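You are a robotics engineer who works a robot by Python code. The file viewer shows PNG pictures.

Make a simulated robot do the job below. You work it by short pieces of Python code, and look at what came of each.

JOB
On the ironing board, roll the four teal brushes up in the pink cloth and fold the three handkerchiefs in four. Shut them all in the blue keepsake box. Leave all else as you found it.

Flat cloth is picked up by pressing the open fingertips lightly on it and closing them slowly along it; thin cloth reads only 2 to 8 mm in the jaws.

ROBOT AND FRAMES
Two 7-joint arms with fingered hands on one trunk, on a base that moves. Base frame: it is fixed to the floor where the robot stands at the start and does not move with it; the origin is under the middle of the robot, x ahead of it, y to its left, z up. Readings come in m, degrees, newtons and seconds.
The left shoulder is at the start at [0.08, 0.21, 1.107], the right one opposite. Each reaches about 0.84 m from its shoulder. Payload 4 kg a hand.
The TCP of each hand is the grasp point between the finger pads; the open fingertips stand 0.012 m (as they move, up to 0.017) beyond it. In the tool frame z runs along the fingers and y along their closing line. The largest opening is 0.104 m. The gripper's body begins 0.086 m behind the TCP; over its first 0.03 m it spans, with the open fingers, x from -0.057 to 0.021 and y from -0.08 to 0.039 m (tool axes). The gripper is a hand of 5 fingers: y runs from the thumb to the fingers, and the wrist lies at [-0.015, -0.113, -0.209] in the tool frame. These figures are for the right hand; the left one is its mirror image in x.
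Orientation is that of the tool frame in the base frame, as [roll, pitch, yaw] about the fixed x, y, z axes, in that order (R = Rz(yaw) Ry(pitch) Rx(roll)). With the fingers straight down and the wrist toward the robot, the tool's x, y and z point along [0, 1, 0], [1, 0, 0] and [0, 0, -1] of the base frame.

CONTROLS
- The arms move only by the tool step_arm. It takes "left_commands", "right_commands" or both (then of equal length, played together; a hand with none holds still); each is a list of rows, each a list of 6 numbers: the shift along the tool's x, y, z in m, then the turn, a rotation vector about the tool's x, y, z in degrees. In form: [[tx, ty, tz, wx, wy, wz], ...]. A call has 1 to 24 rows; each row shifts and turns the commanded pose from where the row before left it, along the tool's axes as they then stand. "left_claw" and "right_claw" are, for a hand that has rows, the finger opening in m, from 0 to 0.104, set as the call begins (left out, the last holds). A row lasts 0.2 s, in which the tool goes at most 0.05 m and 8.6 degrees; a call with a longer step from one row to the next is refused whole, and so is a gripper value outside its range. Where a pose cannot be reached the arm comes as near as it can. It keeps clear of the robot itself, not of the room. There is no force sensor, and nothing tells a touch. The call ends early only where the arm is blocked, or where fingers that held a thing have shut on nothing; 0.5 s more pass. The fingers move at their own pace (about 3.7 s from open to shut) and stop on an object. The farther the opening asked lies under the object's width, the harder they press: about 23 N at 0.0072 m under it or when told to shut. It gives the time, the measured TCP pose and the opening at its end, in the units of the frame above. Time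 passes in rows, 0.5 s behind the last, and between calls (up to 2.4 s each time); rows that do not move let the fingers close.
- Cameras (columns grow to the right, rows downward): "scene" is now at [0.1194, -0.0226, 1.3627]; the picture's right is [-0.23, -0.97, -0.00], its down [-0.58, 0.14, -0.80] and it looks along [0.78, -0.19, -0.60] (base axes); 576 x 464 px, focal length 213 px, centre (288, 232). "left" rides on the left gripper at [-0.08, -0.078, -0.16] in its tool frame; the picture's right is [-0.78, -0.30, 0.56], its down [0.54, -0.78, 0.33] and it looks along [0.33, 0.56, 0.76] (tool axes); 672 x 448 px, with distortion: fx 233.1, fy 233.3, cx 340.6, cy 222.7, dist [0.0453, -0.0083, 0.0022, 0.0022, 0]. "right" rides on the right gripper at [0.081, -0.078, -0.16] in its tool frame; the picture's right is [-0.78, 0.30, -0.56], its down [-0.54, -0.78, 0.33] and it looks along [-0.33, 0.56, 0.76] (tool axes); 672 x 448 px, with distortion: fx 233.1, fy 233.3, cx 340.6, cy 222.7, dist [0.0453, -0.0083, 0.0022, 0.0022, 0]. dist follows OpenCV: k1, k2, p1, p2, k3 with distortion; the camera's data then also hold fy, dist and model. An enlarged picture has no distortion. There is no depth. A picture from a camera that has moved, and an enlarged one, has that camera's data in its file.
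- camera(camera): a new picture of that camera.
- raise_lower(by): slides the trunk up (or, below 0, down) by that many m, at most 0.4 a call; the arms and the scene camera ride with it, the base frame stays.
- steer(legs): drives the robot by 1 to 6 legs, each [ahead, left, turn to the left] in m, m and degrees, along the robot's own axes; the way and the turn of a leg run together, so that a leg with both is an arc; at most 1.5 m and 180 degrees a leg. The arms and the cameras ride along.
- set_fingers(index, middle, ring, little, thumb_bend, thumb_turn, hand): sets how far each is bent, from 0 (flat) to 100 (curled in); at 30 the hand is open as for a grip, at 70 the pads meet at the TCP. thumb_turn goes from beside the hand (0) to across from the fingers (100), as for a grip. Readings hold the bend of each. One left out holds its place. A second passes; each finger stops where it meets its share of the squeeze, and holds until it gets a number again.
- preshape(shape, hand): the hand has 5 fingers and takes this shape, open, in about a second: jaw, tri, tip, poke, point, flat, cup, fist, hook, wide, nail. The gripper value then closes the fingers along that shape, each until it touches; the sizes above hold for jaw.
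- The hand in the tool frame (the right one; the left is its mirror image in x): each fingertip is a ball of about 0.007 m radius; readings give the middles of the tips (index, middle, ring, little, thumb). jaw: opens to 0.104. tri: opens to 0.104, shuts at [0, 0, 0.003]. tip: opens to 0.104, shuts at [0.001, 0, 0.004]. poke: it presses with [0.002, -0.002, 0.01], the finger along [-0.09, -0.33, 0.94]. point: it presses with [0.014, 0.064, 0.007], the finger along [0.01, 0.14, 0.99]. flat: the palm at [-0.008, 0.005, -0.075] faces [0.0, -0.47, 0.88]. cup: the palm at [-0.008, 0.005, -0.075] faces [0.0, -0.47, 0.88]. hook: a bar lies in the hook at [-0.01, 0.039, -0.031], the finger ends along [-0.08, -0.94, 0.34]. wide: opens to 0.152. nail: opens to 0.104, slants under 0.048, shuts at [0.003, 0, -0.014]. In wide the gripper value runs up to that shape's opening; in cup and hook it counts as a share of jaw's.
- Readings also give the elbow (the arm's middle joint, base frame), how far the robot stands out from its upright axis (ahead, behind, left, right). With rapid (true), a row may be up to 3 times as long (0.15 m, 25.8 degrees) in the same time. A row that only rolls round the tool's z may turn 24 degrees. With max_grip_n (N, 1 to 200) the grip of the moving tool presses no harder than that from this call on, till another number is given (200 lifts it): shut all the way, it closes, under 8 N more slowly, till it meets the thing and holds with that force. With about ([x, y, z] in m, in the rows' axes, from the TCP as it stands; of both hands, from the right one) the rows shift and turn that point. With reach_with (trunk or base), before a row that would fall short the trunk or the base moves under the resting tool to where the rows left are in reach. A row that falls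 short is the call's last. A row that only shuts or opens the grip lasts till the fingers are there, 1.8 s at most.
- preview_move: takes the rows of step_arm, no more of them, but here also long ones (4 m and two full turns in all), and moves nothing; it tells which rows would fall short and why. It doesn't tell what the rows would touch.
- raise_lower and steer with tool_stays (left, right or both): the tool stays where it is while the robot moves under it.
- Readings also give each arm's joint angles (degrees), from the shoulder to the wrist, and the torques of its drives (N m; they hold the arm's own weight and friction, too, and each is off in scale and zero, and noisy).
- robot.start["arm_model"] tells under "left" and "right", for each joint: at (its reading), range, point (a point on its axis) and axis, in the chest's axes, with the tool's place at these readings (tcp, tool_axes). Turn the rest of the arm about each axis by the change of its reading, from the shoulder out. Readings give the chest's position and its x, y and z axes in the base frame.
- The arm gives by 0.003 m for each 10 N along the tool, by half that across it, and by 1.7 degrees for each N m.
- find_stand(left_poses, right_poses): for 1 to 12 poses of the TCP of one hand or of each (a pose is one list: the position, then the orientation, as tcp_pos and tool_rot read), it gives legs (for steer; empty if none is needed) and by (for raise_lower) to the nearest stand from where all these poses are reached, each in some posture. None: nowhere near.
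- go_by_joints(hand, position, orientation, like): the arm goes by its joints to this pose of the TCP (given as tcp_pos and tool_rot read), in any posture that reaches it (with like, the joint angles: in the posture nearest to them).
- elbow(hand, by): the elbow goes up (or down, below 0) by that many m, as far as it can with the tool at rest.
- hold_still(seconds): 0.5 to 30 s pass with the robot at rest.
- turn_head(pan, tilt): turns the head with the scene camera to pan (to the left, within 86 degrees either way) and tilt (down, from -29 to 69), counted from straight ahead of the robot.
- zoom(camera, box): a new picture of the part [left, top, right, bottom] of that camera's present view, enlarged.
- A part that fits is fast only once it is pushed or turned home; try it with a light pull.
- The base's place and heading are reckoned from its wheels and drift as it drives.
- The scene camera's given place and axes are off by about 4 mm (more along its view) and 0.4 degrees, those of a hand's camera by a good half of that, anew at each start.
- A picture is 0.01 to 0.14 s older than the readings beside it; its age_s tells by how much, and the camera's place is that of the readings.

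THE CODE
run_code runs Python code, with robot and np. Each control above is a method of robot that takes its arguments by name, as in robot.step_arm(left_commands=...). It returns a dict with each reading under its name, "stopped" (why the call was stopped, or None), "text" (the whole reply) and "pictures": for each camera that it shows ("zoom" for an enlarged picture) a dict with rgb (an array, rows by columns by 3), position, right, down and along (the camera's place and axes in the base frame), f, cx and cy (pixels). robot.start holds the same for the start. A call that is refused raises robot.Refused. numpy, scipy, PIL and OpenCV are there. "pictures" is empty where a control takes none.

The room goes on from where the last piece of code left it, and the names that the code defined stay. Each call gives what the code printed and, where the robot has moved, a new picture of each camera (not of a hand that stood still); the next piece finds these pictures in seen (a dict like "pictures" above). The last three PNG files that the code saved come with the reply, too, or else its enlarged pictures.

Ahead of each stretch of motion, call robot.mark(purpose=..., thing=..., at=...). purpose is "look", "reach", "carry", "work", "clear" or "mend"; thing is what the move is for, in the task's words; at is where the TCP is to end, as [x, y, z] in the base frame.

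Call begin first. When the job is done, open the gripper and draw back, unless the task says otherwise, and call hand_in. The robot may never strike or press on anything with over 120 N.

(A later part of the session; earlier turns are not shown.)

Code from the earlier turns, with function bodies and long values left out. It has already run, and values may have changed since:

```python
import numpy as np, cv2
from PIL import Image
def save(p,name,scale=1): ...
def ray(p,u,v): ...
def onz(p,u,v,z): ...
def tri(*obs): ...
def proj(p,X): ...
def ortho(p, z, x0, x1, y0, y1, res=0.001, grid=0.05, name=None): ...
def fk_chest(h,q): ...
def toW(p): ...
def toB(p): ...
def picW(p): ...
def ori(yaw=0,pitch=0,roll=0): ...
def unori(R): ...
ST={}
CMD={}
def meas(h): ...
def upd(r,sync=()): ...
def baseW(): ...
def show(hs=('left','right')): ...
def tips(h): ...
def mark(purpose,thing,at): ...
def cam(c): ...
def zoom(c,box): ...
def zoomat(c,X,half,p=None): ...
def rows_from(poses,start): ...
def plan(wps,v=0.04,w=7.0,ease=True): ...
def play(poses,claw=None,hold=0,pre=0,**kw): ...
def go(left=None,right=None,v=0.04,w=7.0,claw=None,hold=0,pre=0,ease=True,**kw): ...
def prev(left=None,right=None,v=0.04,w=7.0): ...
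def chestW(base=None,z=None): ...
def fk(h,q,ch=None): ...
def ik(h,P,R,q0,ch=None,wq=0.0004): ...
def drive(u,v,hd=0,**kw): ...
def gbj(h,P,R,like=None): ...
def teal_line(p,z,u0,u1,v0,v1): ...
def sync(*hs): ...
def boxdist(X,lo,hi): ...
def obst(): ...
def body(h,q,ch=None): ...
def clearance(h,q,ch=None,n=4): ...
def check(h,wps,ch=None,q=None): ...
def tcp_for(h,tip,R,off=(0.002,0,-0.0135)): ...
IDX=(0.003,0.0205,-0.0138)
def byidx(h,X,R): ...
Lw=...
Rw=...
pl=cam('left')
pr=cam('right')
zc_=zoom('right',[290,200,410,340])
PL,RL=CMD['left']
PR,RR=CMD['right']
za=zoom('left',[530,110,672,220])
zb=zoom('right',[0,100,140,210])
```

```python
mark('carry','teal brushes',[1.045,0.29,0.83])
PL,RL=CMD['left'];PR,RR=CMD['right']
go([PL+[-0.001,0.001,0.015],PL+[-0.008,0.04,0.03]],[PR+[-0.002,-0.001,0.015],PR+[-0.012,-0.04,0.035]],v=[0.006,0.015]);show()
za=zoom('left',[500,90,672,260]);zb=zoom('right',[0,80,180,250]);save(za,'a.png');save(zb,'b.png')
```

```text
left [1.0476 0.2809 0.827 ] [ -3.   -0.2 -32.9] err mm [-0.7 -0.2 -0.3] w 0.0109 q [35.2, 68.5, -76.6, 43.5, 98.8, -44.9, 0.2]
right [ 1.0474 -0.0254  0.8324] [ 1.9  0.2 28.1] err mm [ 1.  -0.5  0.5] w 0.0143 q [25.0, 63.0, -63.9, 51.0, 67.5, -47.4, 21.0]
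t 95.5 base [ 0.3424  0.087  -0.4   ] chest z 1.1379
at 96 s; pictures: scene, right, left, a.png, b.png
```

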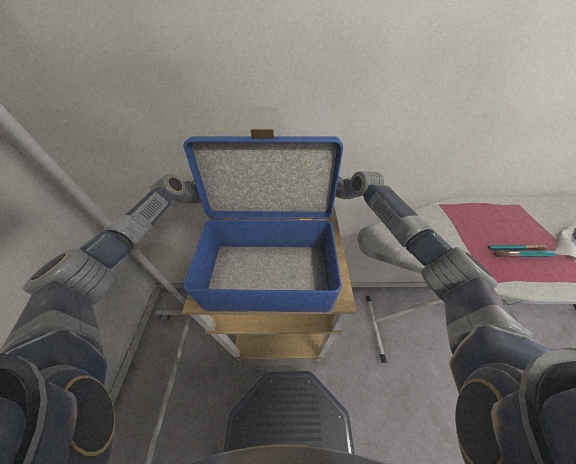

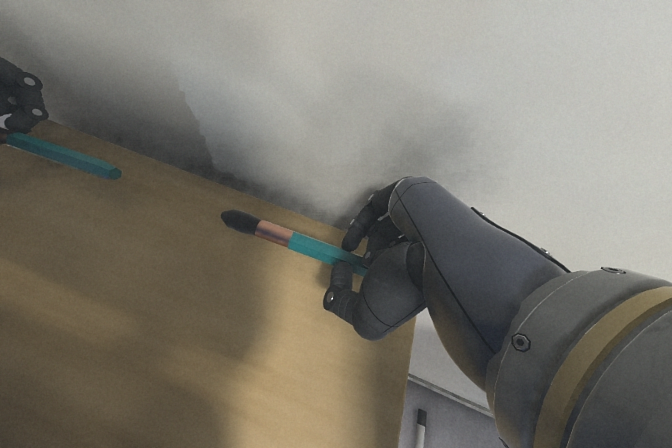

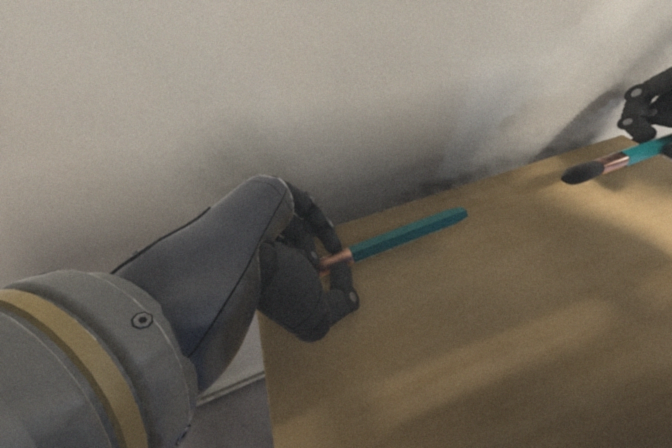

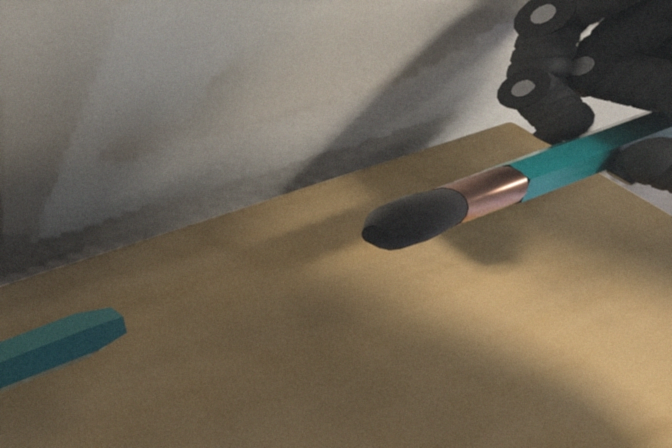

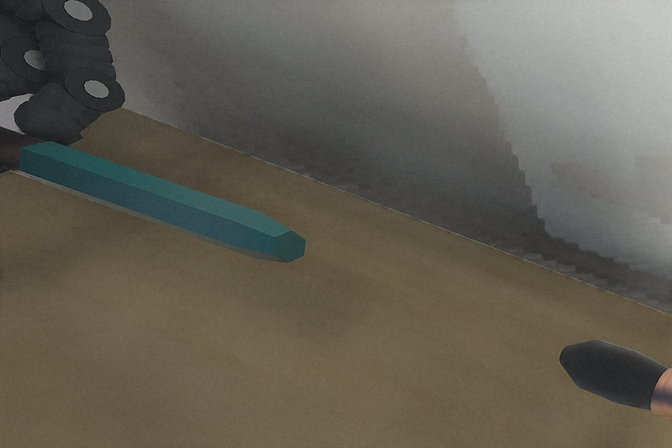

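```python
Lw=[([1.035,0.365,0.87],ori(-3,0,-28)),([1.0,0.45,0.97],ori(0,0,-8))]
Rw=[([1.04,-0.085,0.90],ori(2,0,27)),([1.0,-0.18,0.985],ori(0,0,22))]
check('left',Lw);check('right',Rw)
go(Lw,Rw,v=0.025);show()
upd(robot.elbow(hand='left',by=-0.1),('left',));print(toW(ST['left_elbow']))
Lw=[([0.84,0.45,1.01],ori(0,0,-8)),([0.78,0.36,1.02],ori(0,0,-15))]
Rw=[([0.86,-0.18,1.0],ori(0,0,22)),([0.80,-0.17,1.0],ori(0,0,24))]
check('left',Lw);check('right',Rw)
```

```text
left worst ((0.013, 'cam', 'lid2'), 0.0, [1.043, 0.323, 0.845]) maxerr 0.0 end [ 53.3  90.2 -81.5  59.8  88.5 -59.8   8.7] [0.593 0.548 1.135] [(0.027, 'upper', 'rack'), (0.037, 'fore', 'rack'), (0.044, 'cam', 'lid3'), (0.061, 'cam', 'lid2')]
right worst ((0.007, 'cam', 'lid2'), 0.0, [1.046, -0.034, 0.843]) maxerr 0.0 end [ 44.9  76.5 -58.8  64.7  74.2 -70.   18.1] [ 0.617 -0.341  1.058] [(0.074, 'hand', 'wall'), (0.098, 'cam', 'lid3'), (0.117, 'cam', 'lid2'), (0.128, 'upper', 'board')]
left [0.999  0.4498 0.9695] [-0.  -0.3 -8. ] err mm [-1.  -0.2 -0.5] w 0.0109 q [53.9, 90.7, -81.9, 60.4, 89.2, -59.9, 8.9]
right [ 1.0004 -0.1804  0.9851] [ 0.1 -0.3 22. ] err mm [ 0.4 -0.4  0.1] w 0.0143 q [44.7, 76.5, -57.9, 65.1, 73.6, -71.0, 18.4]
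t 98.2 base [ 0.3424  0.087  -0.4   ] chest z 1.1366
[0.6176 0.5057 1.037 ]
left worst ((0.031, 'upper', 'rack'), 0.0, [0.822, 0.442, 1.013]) maxerr 0.0 end [  65.4   60.3  -41.7  115.9   67.4 -104.    30.4] [0.523 0.531 0.975] [(0.044, 'upper', 'rack'), (0.054, 'fore', 'rack'), (0.072, 'hand', 'lid1'), (0.077, 'hand', 'lid2')]
right worst ((0.089, 'hand', 'wall'), 0.0, [0.985, -0.18, 0.988]) maxerr 0.0 end [ 74.4  64.9 -58.3 112.   76.9 -83.7  33.7] [ 0.48  -0.386  1.001] [(0.139, 'hand', 'lid1'), (0.141, 'hand', 'nose'), (0.142, 'hand', 'lid2'), (0.146, 'hand', 'lid0')]
at 100 s; pictures: scene, right, left
```

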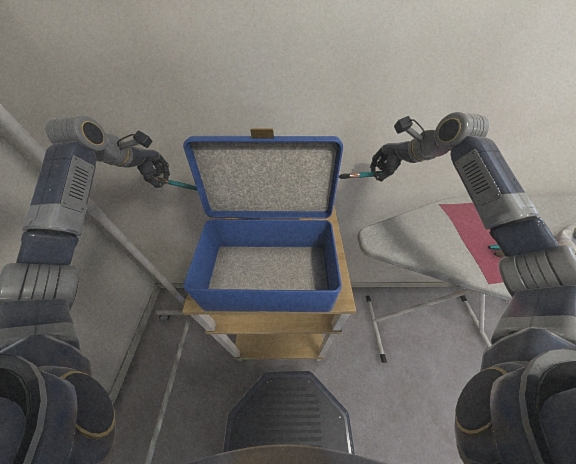

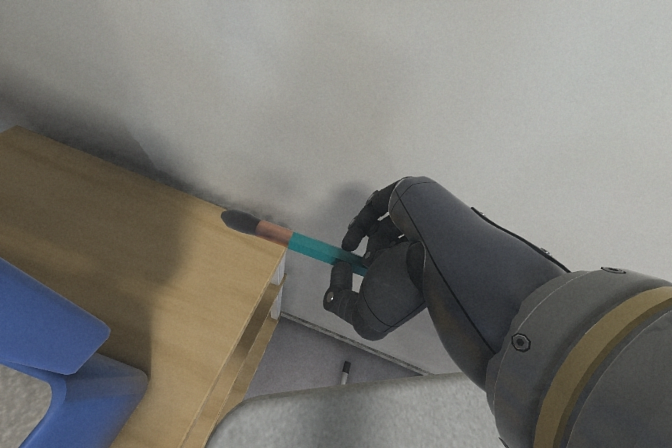

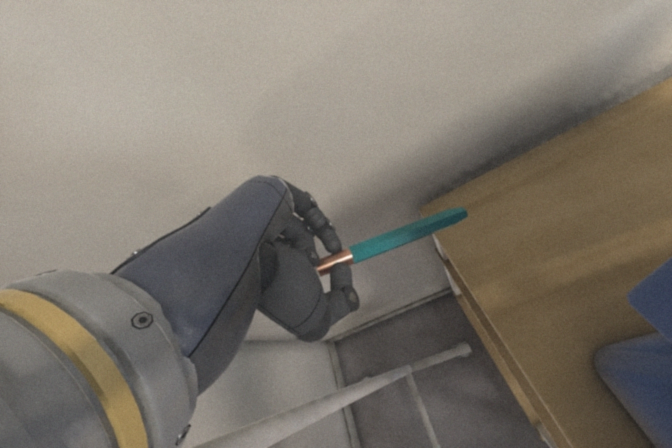

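```python
mark('carry','teal brushes',[0.76,-0.35,1.02])
Lw=[([0.86,0.455,1.01],ori(0,0,-8)),([0.80,0.38,1.02],ori(0,0,-16))]
Rw=[([0.88,-0.18,1.0],ori(0,0,22)),([0.81,-0.13,1.01],ori(0,0,26))]
go(Lw,Rw,v=0.03)
drive(0.28,-0.55,0)
upd(robot.raise_lower(by=0.15,tool_stays='both'),('left','right'));show()
pl=cam('left');pr=cam('right');s=cam('scene')
ims=[ortho(x,0.886,0.66,1.03,-0.75,-0.36,res=0.0008,grid=0.02) for x in (pl,pr)]
Image.fromarray(np.hstack(ims)).save('a.png')
z=zoom('scene',[150,190,430,310]);save(z,'b.png',1.5)
```

```text
left [ 0.7416 -0.2487  1.019 ] [  0.4   0.3 -15.9] err mm [0. 0. 0.] w 0.0105 q [78.0, 34.4, -58.7, 110.6, 49.6, -86.4, 7.4]
right [ 0.7563 -0.7593  1.0084] [ 0.3  0.1 26.2] err mm [0. 0. 0.] w 0.0139 q [80.9, 44.5, -80.9, 110.8, 57.3, -67.4, 26.4]
t 108.7 base [ 0.291  -0.5474  0.3   ] chest z 1.2865
at 109 s; pictures: scene, right, left, a.png, b.png
```

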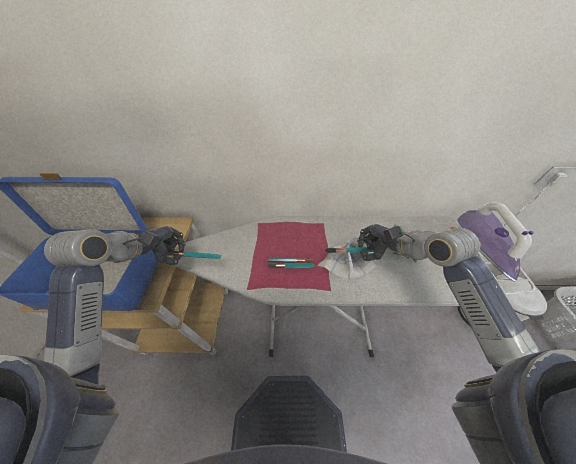

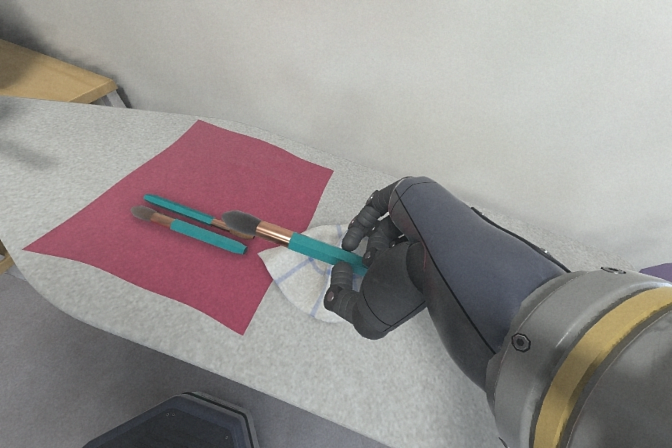

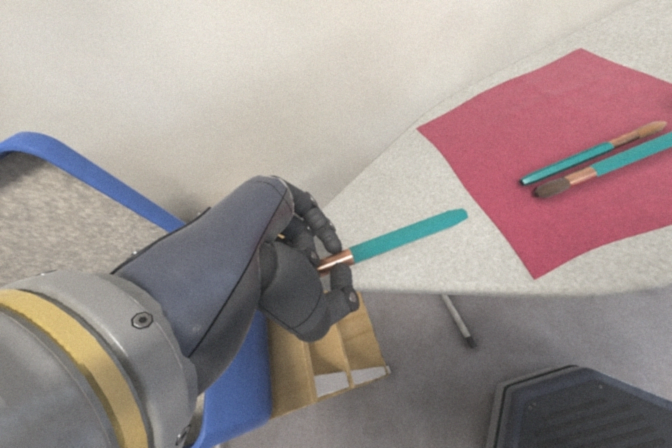

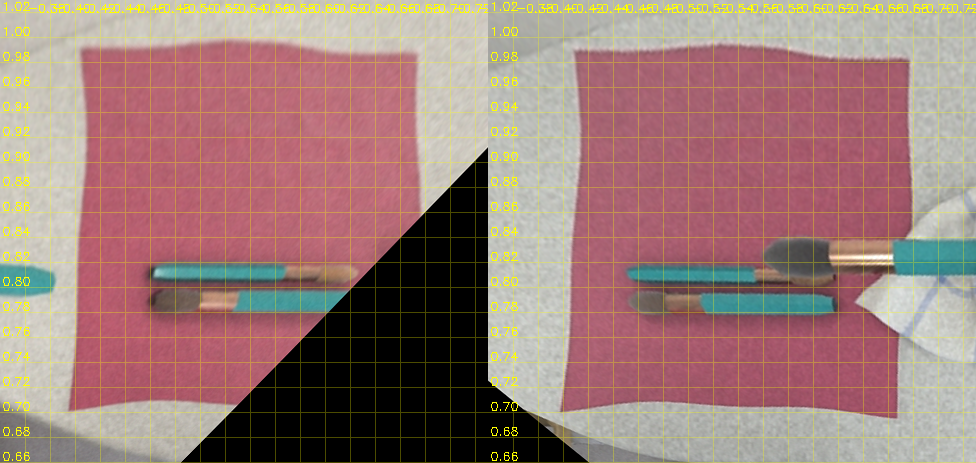

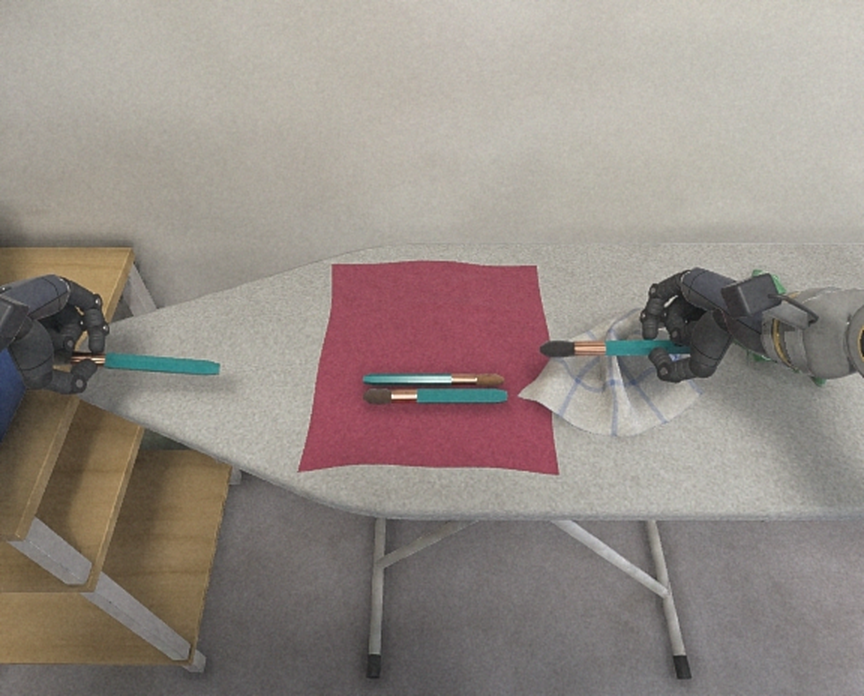

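```python
def tool_of(h,X): P,R=meas(h);return R.T@(np.array(X)-P)
def held_axis(h,p,uv,L):
    # point on the camera ray lying in the pinch plane (tool y = pinch y)
    t=np.array(ST[h+'_fingertips']);m=(t[0]+t[4])/2
    o,d=ray(p,*uv);P,R=meas(h);o=R.T@(o-P);d=R.T@d
    ks=np.linspace(0.05,0.35,600);X=o+ks[:,None]*d;i=np.argmin(np.abs(X[:,1]-m[1]));return m,X[i]
print(held_axis('right',pr,(221,215),0),held_axis('left',pl,(467,213),0))
Ct=tri((za,363,236),(picW(seen['right']) if False else za,363,236)) if False else None
print('C tip',tool_of('right',tri((pr,221,215),(z,540/1.5,349/1.5))[0]),'D end',tool_of('left',tri((pl,467,213),(z,219/1.5,368/1.5))[0]))
print(teal_line(pr,0.886,0.775,0.80,-0.65,-0.5),teal_line(pl,0.885,0.802,0.825,-0.6,-0.46))
```

```text
(array([ 0.0027,  0.001 , -0.0147]), array([0.0952, 0.001 , 0.0303])) (array([-0.0027,  0.    , -0.0144]), array([-0.0989, -0.    ,  0.0283]))
C tip [0.0954 0.0052 0.0451] D end [-0.0983  0.0003  0.0388]
(array([ 0.7871, -0.5825]), -0.9, 0.0147, array([ 0.7863, -0.636 ]), array([ 0.7879, -0.5303])) (array([ 0.8129, -0.537 ]), -0.4, 0.0114, array([ 0.8125, -0.5887]), array([ 0.8132, -0.4846]))
at 109 s; pictures: none, as the robot has not moved
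```

```python
PIN=(0.0027,0.001,-0.0147)
RR=ori(-1,0,28);PR=tcp_for('right',[0.8005,-0.581,0.9035],RR,PIN)
mark('carry','teal brush onto the pink cloth',PR)
go(right=[(PR+[-0.015,-0.06,0.085],RR),PR+[0,-0.003,0.025],PR],v=[0.03,0.025,0.007]);show(['right'])
z=zoomat('left',[0.80,-0.56,0.89],(0.05,0.11));save(z,'a.png')
```

```text
right [ 0.7989 -0.5761  0.8906] [-0.8  0.1 27.9] err mm [-0.6  0.4  1.3] w 0.0139 q [47.8, 29.9, -84.2, 92.3, 22.9, -50.1, 51.0]
t 111.6 base [ 0.291  -0.5474  0.3   ] chest z 1.2869
at 112 s; pictures: scene, right, a.png
```

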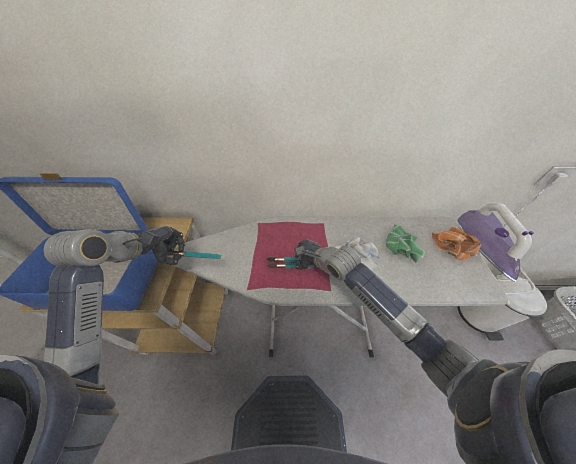

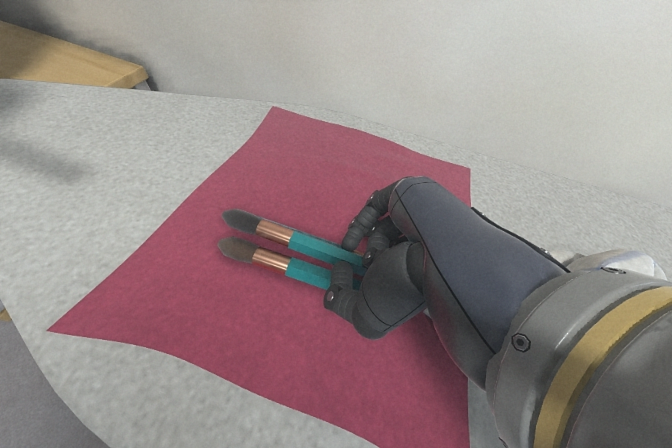

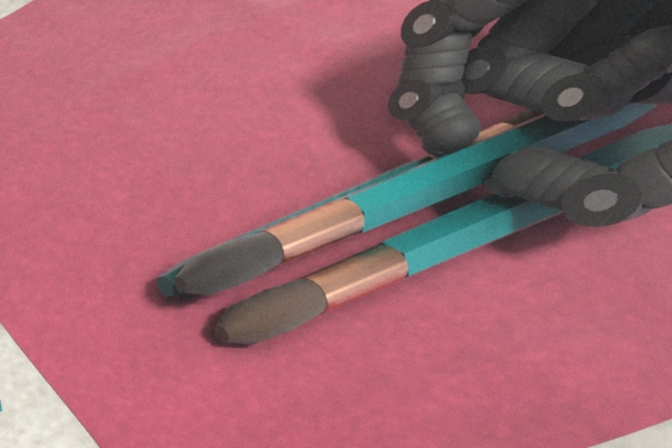

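```python
mark('clear','teal brush',[0.77,-0.78,1.02])
go(right=[PR+[0,0,0.002]],claw={'right':0.022},hold=2,max_grip_n=200)
RL=ori(-1,0,-28);PL=tcp_for('left',[0.828,-0.532,0.899],RL,PIN)
go(right=[PR+[0,-0.006,0.028],(PR+[-0.015,-0.11,0.10],ori(0,0,15)),([0.77,-0.79,1.02],ori(0))],v=[0.015,0.035,0.035])
mark('carry','teal brush onto the pink cloth',PL)
go(left=[(PL+[-0.02,0.09,0.08],RL),PL+[0,0.003,0.022]],v=[0.035,0.025]);show()
pr=cam('right');pl=cam('left')
z=zoomat('right',[0.81,-0.56,0.89],(0.05,0.11),pr);save(z,'a.png')
ims=[ortho(x,0.886,0.74,0.88,-0.68,-0.44,res=0.0005,grid=0.02) for x in (pl,z)]
Image.fromarray(np.hstack(ims)).save('b.png')
```

```text
left [ 0.8267 -0.5328  0.9078] [ -0.9   0.2 -27.8] err mm [-0.2  0.7  1. ] w 0.0109 q [32.1, 28.3, -64.4, 87.6, 24.5, -54.2, 42.6]
right [ 0.7698 -0.7904  1.0211] [-0.1  0.2  0.3] err mm [-0.2 -0.4  1.1] w 0.0217 q [67.3, 54.7, -79.7, 114.2, 37.8, -81.2, 35.3]
t 119.0 base [ 0.291  -0.5474  0.3   ] chest z 1.2868
at 119 s; pictures: scene, right, left, a.png, b.png
```

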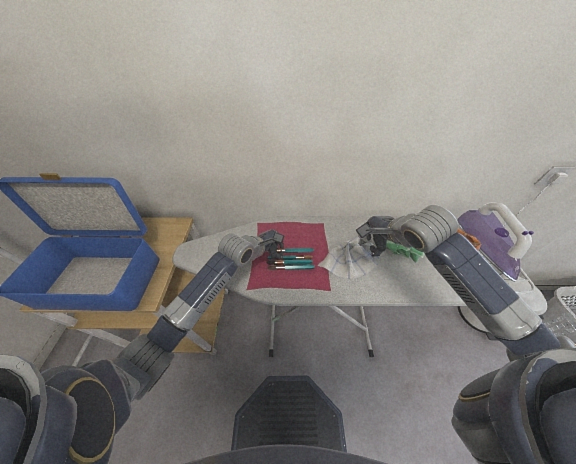

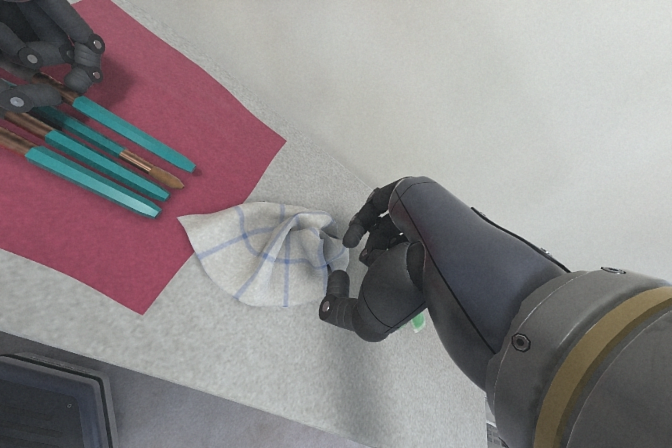

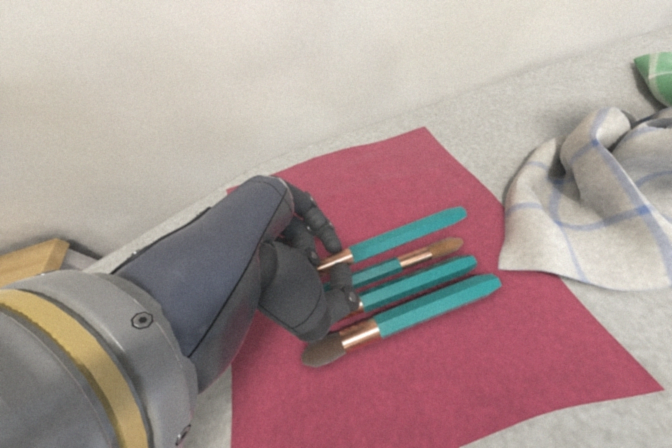

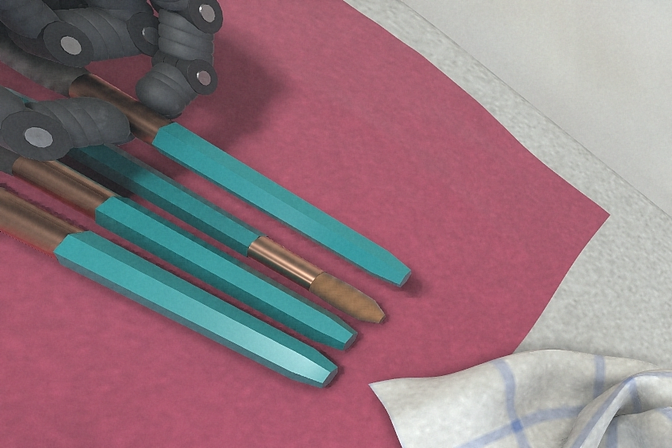

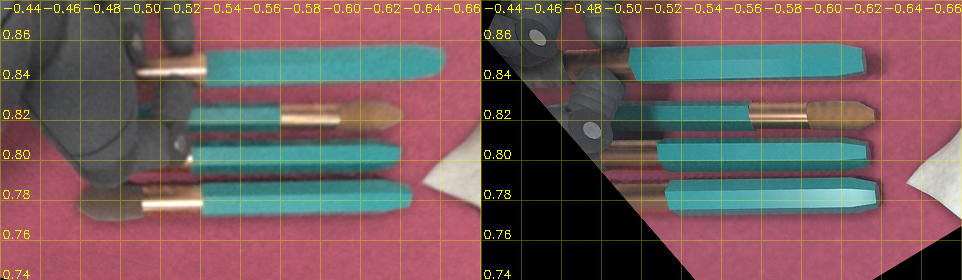

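```python
RL=ori(-1,0,-28);PL=tcp_for('left',[0.8375,-0.532,0.8985],RL,PIN)
go(left=[(PL+[0,0,0.008],RL),PL],v=[0.012,0.006]);show(['left'])
mark('clear','teal brush',[0.74,-0.38,1.0])
go(left=[PL+[0,0,0.001]],claw={'left':0.02},hold=2,max_grip_n=200)
go(left=[PL+[0,0.006,0.028],(PL+[-0.04,0.08,0.085],ori(0,0,-14)),([0.74,-0.39,1.0],ori(0))],v=[0.015,0.035,0.035])
upd(robot.preshape(shape='tip',hand='right'));print(ST['right_fingertips'],ST['right_bend'])
pr=cam('right');pl=cam('left');s=cam('scene')
z=zoomat('scene',[0.84,-0.70,0.89],(0.16,0.32),s);save(z,'a.png',1.5)
ims=[ortho(x,0.886,0.68,0.92,-0.72,-0.40,res=0.0007,grid=0.02) for x in (pl,pr)]
Image.fromarray(np.hstack(ims)).save('b.png')
zw=zoomat('right',[0.82,-0.76,0.89],(0.10,0.12),pr);save(zw,'c.png')
```

```text
left [ 0.837  -0.5365  0.8852] [ -0.9   0.2 -27.8] err mm [0.6 0.  0.9] w 0.0109 q [29.8, 28.7, -63.8, 82.0, 24.9, -49.7, 42.0]
t 120.3 base [ 0.291  -0.5474  0.3   ] chest z 1.2869
[[-0.0001, 0.0575, 0.0033], [-0.008, -0.004, -0.0474], [-0.0243, -0.0066, -0.0545], [-0.0371, -0.0075, -0.0616], [0.0018, -0.0586, 0.0018]] [31.0, 93.0, 95.0, 96.0, 33.0, 97.0]
at 126 s; pictures: scene, right, left, a.png, b.png, c.png
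```

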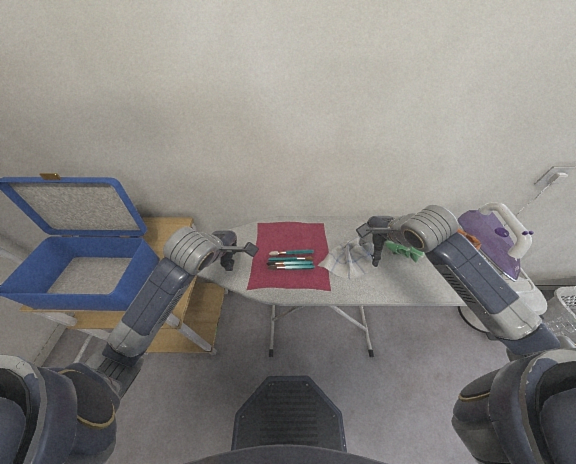

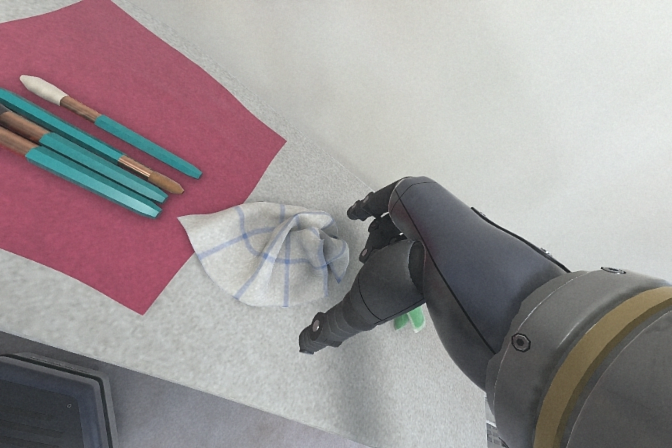

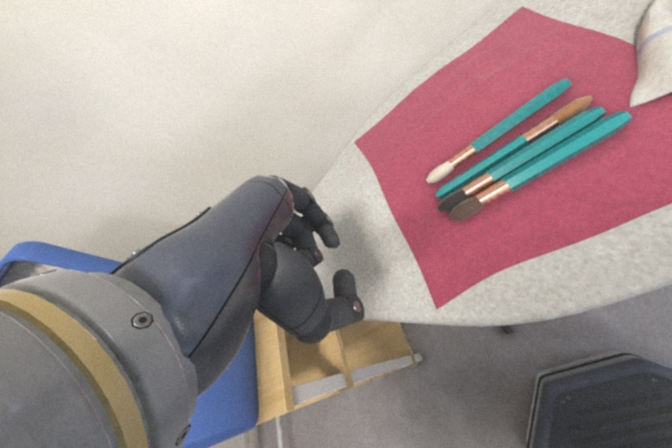

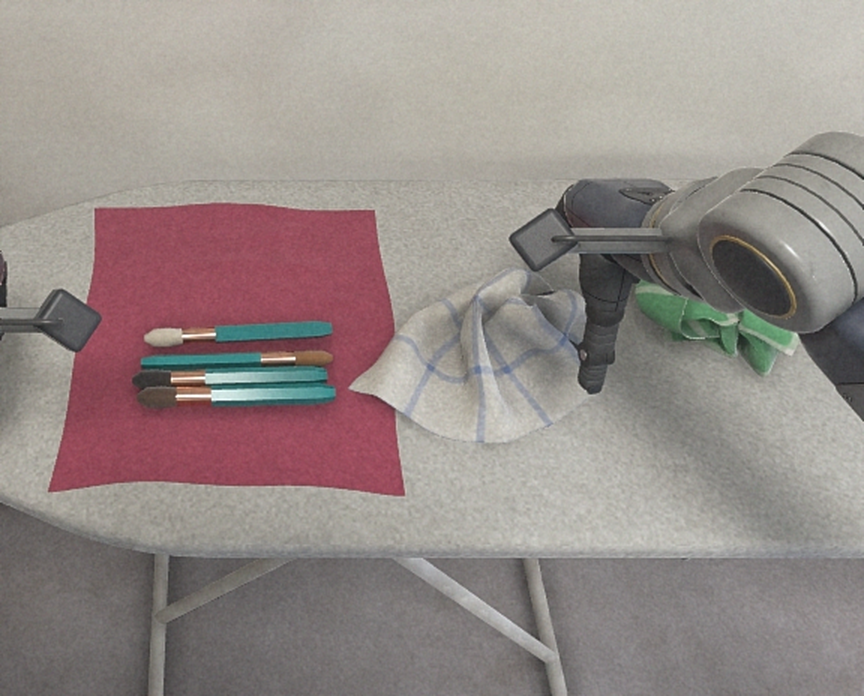

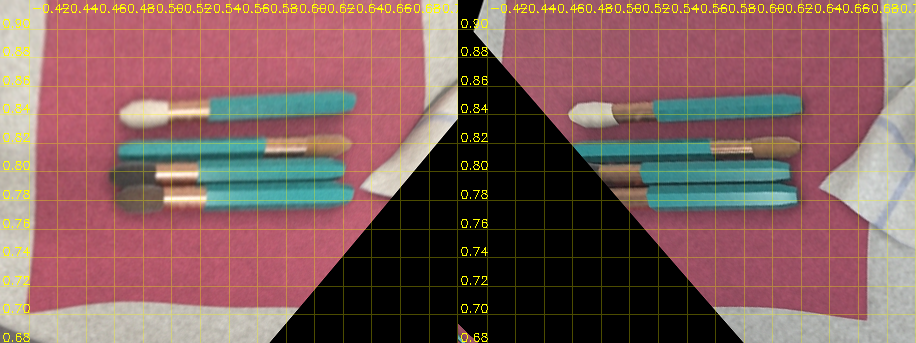

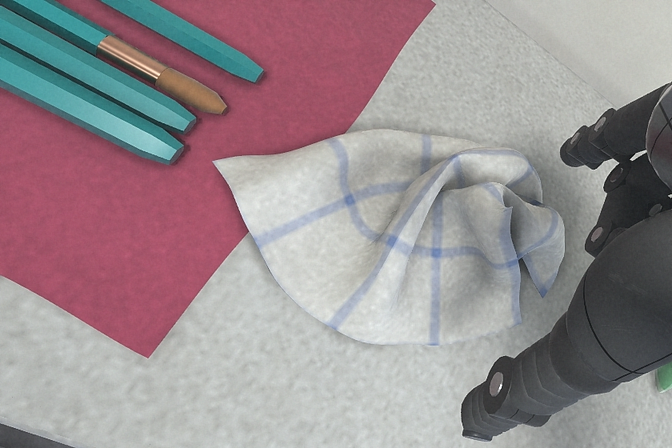

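```python
zs=zoomat('scene',[0.82,-0.77,0.89],(0.10,0.14),s);save(zs,'a.png')
ims=[ortho(x,0.879,0.70,0.95,-0.95,-0.62,res=0.0006,grid=0.02) for x in (zw,zs)]
Image.fromarray(np.hstack(ims)).save('b.png')
print(onz(zw,521,322,0.878),onz(zw,213,160,0.88),onz(zw,435,345,0.878),onz(zw,330,325,0.878),onz(zw,260,245,0.88))
```

```text
[ 0.7945 -0.8633  0.878 ] [ 0.7915 -0.6512  0.88  ] [ 0.756  -0.8119  0.878 ] [ 0.7413 -0.7503  0.878 ] [ 0.7626 -0.6962  0.88  ]
at 126 s; pictures: a.png, b.png
```

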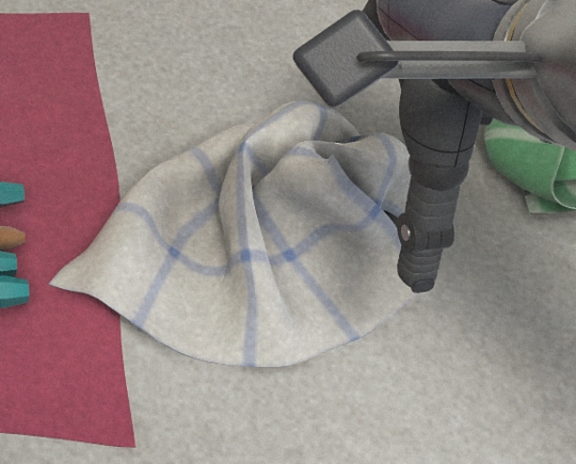

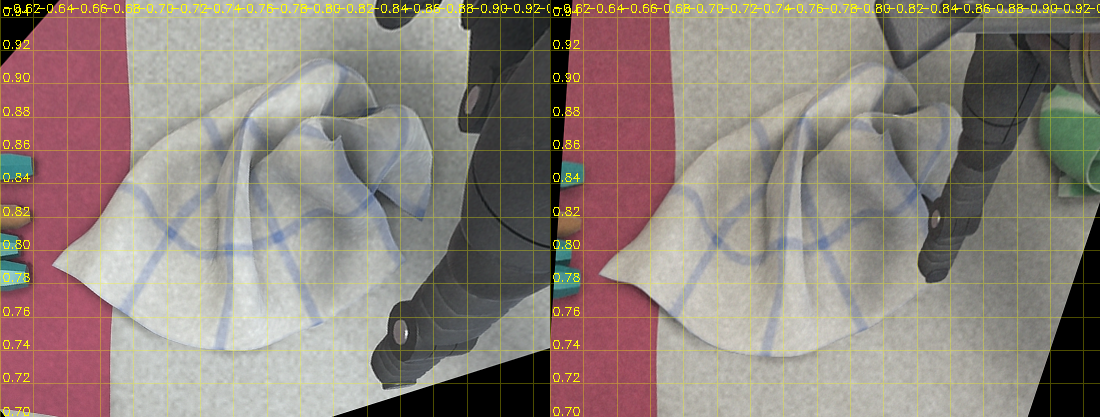

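```python
sync()
mark('reach','white handkerchief',[0.772,-0.815,0.893])
RR=ori(-20)
go(right=[([0.772,-0.81,0.95],RR),[0.772,-0.815,0.91]],v=[0.015,0.012],claw={'right':0.04},hold=3);show(['right']);print(ST['right_fingertips'],ST['right_bend'])
t=tips('right');dz=min(t[0,2],t[4,2])-0.007-0.878
go(right=[CMD['right'][0]-[0,0,dz+0.001]],v=0.006);show(['right']);print(tips('right')[[0,4]])
z=zoom('right',[230,150,450,360]);save(z,'a.png')
```

```text
right [ 0.7719 -0.8156  0.9104] [-19.6  -0.2  -0.3] err mm [-0.1 -0.6  0.4] w 0.0397 q [72.3, 41.9, -94.6, 104.7, 13.3, -74.6, 52.5]
t 128.8 base [ 0.291  -0.5474  0.3   ] chest z 1.2873
[[-0.0009, 0.027, 0.0036], [-0.0095, -0.0044, -0.0471], [-0.0243, -0.0066, -0.0545], [-0.0359, -0.0085, -0.0617], [-0.0002, -0.028, 0.003]] [55.0, 93.0, 95.0, 96.0, 55.0, 100.0]
right [ 0.7718 -0.816   0.8915] [-19.6  -0.   -0.2] err mm [-0.2 -1.   4.2] w 0.0406 q [73.6, 40.1, -96.7, 102.2, 11.1, -71.2, 52.5]
t 130.5 base [ 0.291  -0.5474  0.3   ] chest z 1.2874
[[ 0.796  -0.8245  0.8876]
 [ 0.7454 -0.8068  0.8885]]
at 130 s; pictures: scene, right, a.png
```

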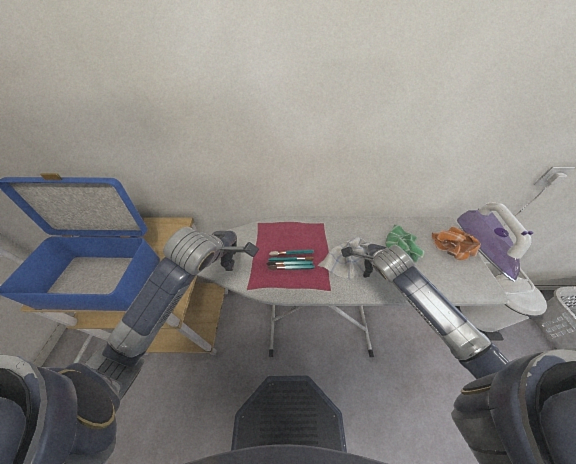

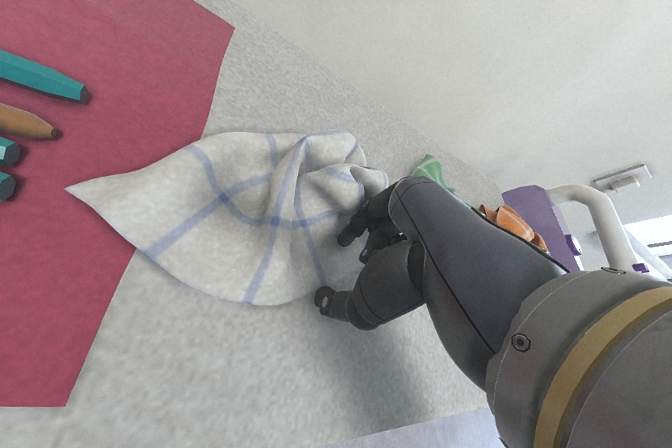

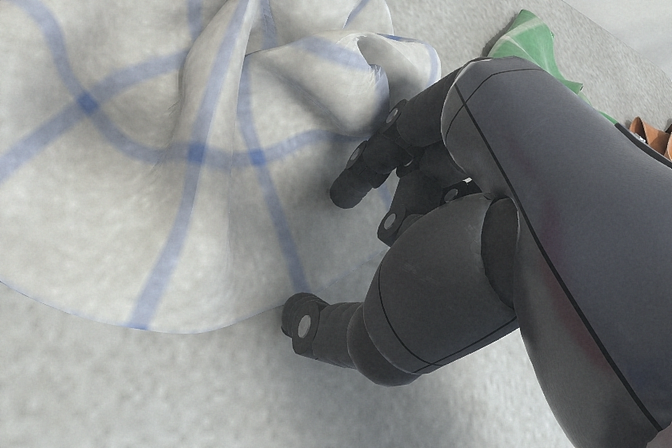

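```python
P0=np.array([0.772,-0.815,0.8898])
go(right=[P0],claw={'right':0},max_grip_n=15,hold=8);show(['right']);print(tips('right')[[0,4]])
z=zoom('right',[230,150,450,360]);save(z,'a.png')
mark('carry','white handkerchief off the pink cloth',[0.765,-0.89,0.905])
go(right=[P0+[0,-0.002,0.015],P0+[-0.004,-0.03,0.02]],v=0.01);show(['right'])
z=zoom('right',[200,130,450,360]);save(z,'b.png')
```

```text
right [ 0.7719 -0.8145  0.8929] [-19.5  -0.1  -0.2] err mm [-0.1  0.5  3.1] w 0.0 q [73.3, 40.1, -96.5, 102.4, 11.2, -71.6, 52.5]
t 132.9 base [ 0.291  -0.5474  0.3   ] chest z 1.2874
[[ 0.777  -0.8146  0.8889]
 [ 0.7668 -0.8117  0.8893]]
right [ 0.7682 -0.846   0.9105] [-19.6  -0.1  -0.3] err mm [ 0.2 -1.   0.7] w 0.0 q [77.7, 43.7, -95.3, 104.4, 16.6, -71.4, 48.6]
t 134.8 base [ 0.291  -0.5474  0.3   ] chest z 1.287
at 135 s; pictures: scene, right, a.png, b.png
```

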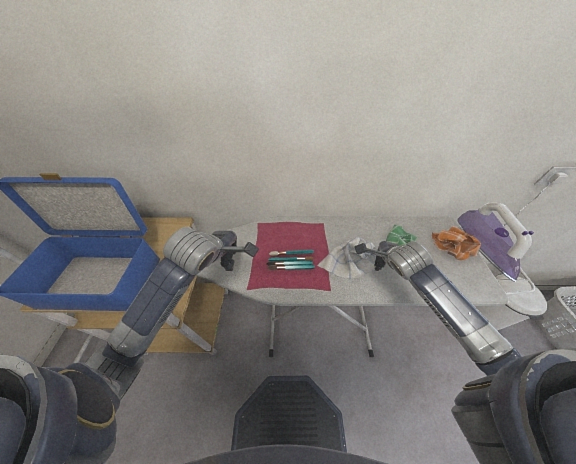

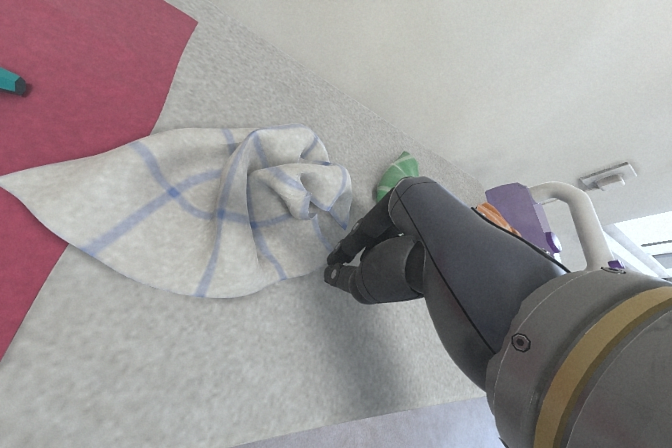

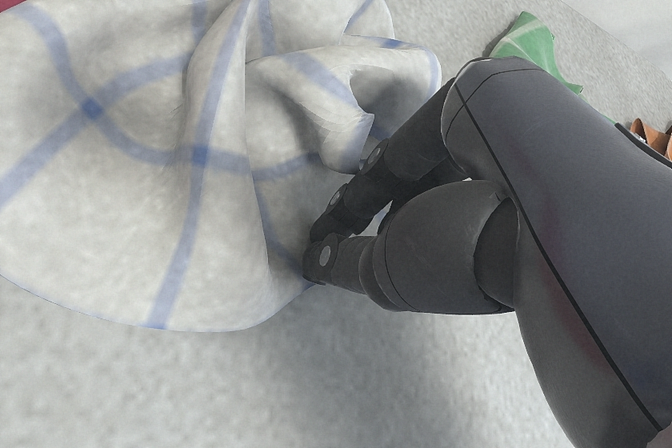

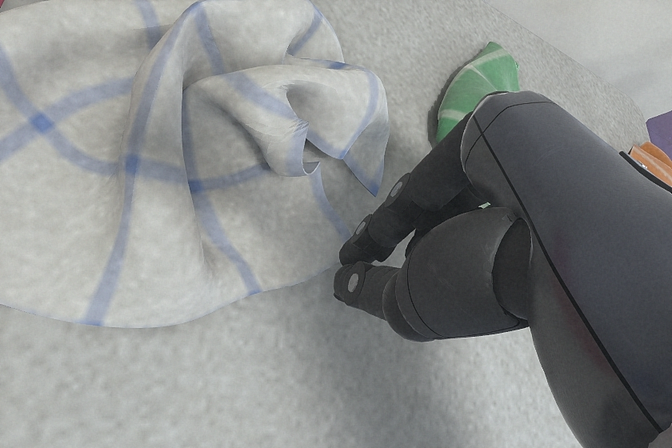

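```python
mark('mend','white handkerchief',[0.785,-0.82,0.893])
go(right=[[0.772,-0.83,0.94]],v=0.02)
upd(robot.preshape(shape='tri',hand='right'));print(ST['right_fingertips'],ST['right_bend'])
RR=ori(-35)
go(right=[([0.782,-0.823,0.925],RR)],v=0.01,w=4,claw={'right':0.035},hold=8);show(['right']);print(ST['right_fingertips'],ST['right_bend'])
pr=cam('right');z=zoom('right',[200,130,450,360])
im=ortho(z,0.879,0.70,0.92,-0.92,-0.68,res=0.0005,grid=0.02)
for t in tips('right'): cv2.circle(im,(int((-0.68-t[1])/0.0005),int((0.92-t[0])/0.0005)),14,(255,0,0),1)
Image.fromarray(im).save('a.png')
```

```text
[[0.0063, 0.056, 0.0033], [-0.0085, 0.0516, 0.0037], [-0.0249, -0.0072, -0.055], [-0.0368, -0.008, -0.0632], [-0.0001, -0.0581, 0.0016]] [33.0, 36.0, 95.0, 96.0, 34.0, 98.0]
right [ 0.782  -0.8229  0.9258] [-34.9   0.   -0.5] err mm [0.  0.1 0.8] w 0.0322 q [62.6, 41.5, -86.9, 102.4, 8.1, -86.8, 65.8]
t 140.1 base [ 0.291  -0.5474  0.3   ] chest z 1.2878
[[0.0094, 0.0249, 0.0046], [-0.0091, 0.0259, 0.0043], [-0.0249, -0.0072, -0.055], [-0.0362, -0.0076, -0.0613], [0.0, -0.0247, 0.0029]] [56.0, 56.0, 95.0, 96.0, 57.0, 100.0]
at 140 s; pictures: scene, right, a.png
```

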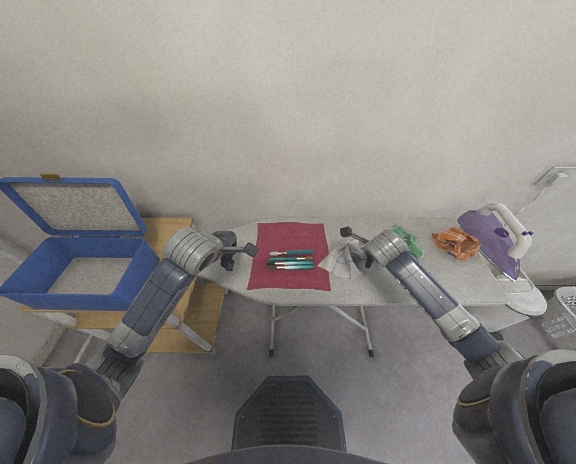

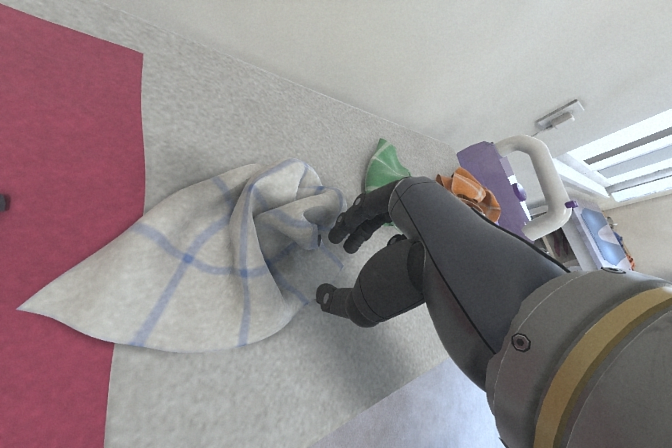

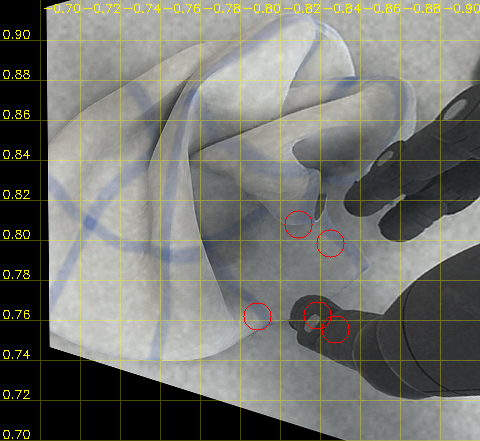

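```python
sync('right')
P0=np.array([0.787,-0.823,0.8915])
go(right=[(P0+[0,0,0.008],ori(-40)),P0],v=[0.012,0.004]);show(['right']);print(tips('right')[[0,1,4]])
z=zoom('right',[230,150,450,360]);save(z,'a.png')
go(right=[P0],claw={'right':0},max_grip_n=6,hold=10);show(['right']);print(tips('right')[[0,1,4]])
z=zoom('right',[230,150,450,360]);save(z,'b.png')
```

```text
right [ 0.7868 -0.8234  0.8921] [-39.8  -0.2   0.1] err mm [-0.2 -0.4  0.6] w 0.0347 q [61.2, 38.7, -88.1, 97.0, 4.2, -84.3, 71.3]
t 141.8 base [ 0.291  -0.5474  0.3   ] chest z 1.2871
[[ 0.8105 -0.8313  0.8875]
 [ 0.7992 -0.845   0.888 ]
 [ 0.7678 -0.8075  0.8893]]
right [ 0.787  -0.8237  0.8928] [-39.7  -0.1   0.1] err mm [ 0.  -0.7  1.3] w 0.0 q [61.1, 38.8, -88.0, 96.9, 4.2, -84.3, 71.2]
t 146.2 base [ 0.291  -0.5474  0.3   ] chest z 1.2871
[[ 0.7925 -0.8184  0.8892]
 [ 0.7831 -0.8328  0.8879]
 [ 0.7833 -0.819   0.8891]]
at 146 s; pictures: scene, right, a.png, b.png
```

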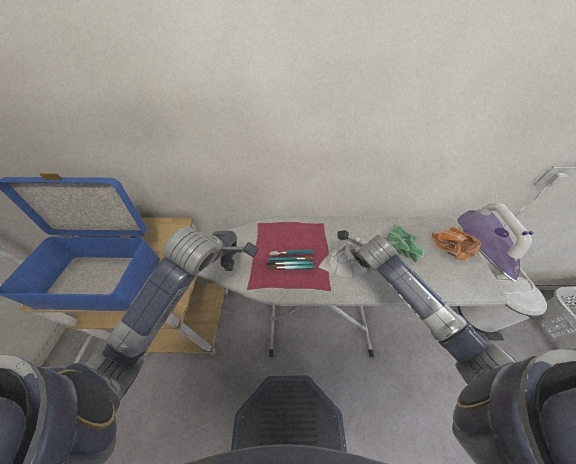

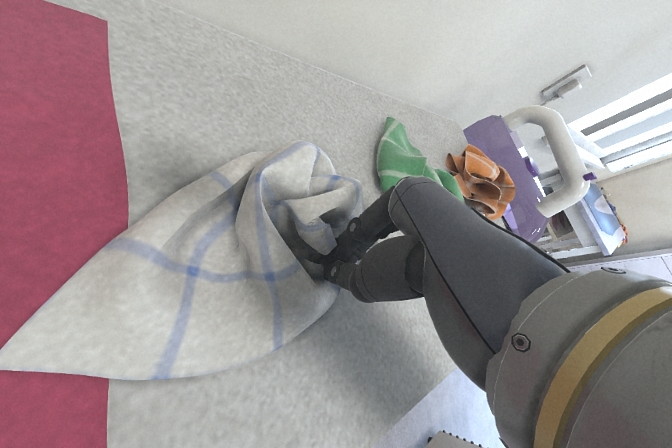

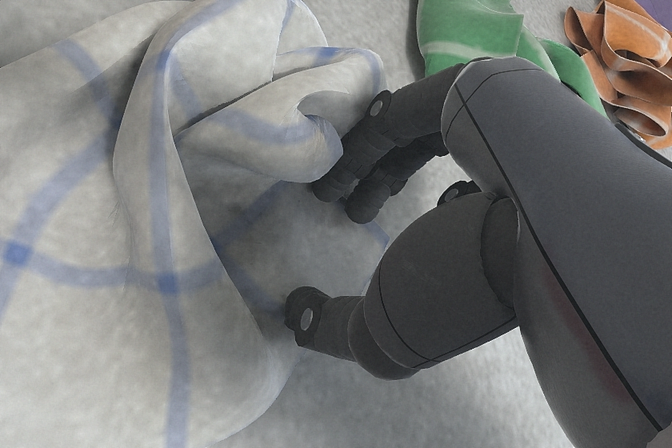

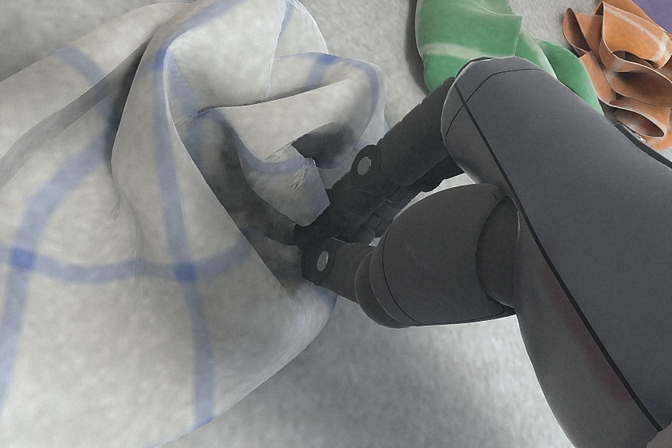

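```python
mark('carry','white handkerchief off the pink cloth',[0.77,-0.895,0.91])
go(right=[P0+[0,-0.002,0.015],P0+[-0.005,-0.03,0.025]],v=0.01,claw={'right':0},max_grip_n=15,pre=1);show(['right'])
z=zoom('right',[200,130,450,360]);save(z,'a.png')
z=zoomat('scene',[0.82,-0.78,0.89],(0.12,0.2));save(z,'b.png')
```

```text
right [ 0.7816 -0.8538  0.9163] [-39.8  -0.2   0.1] err mm [-0.4 -0.8 -0.2] w 0.0 q [66.2, 41.2, -86.8, 100.4, 8.0, -85.1, 66.6]
t 148.2 base [ 0.291  -0.5474  0.3   ] chest z 1.2869
at 148 s; pictures: scene, right, a.png, b.png
```

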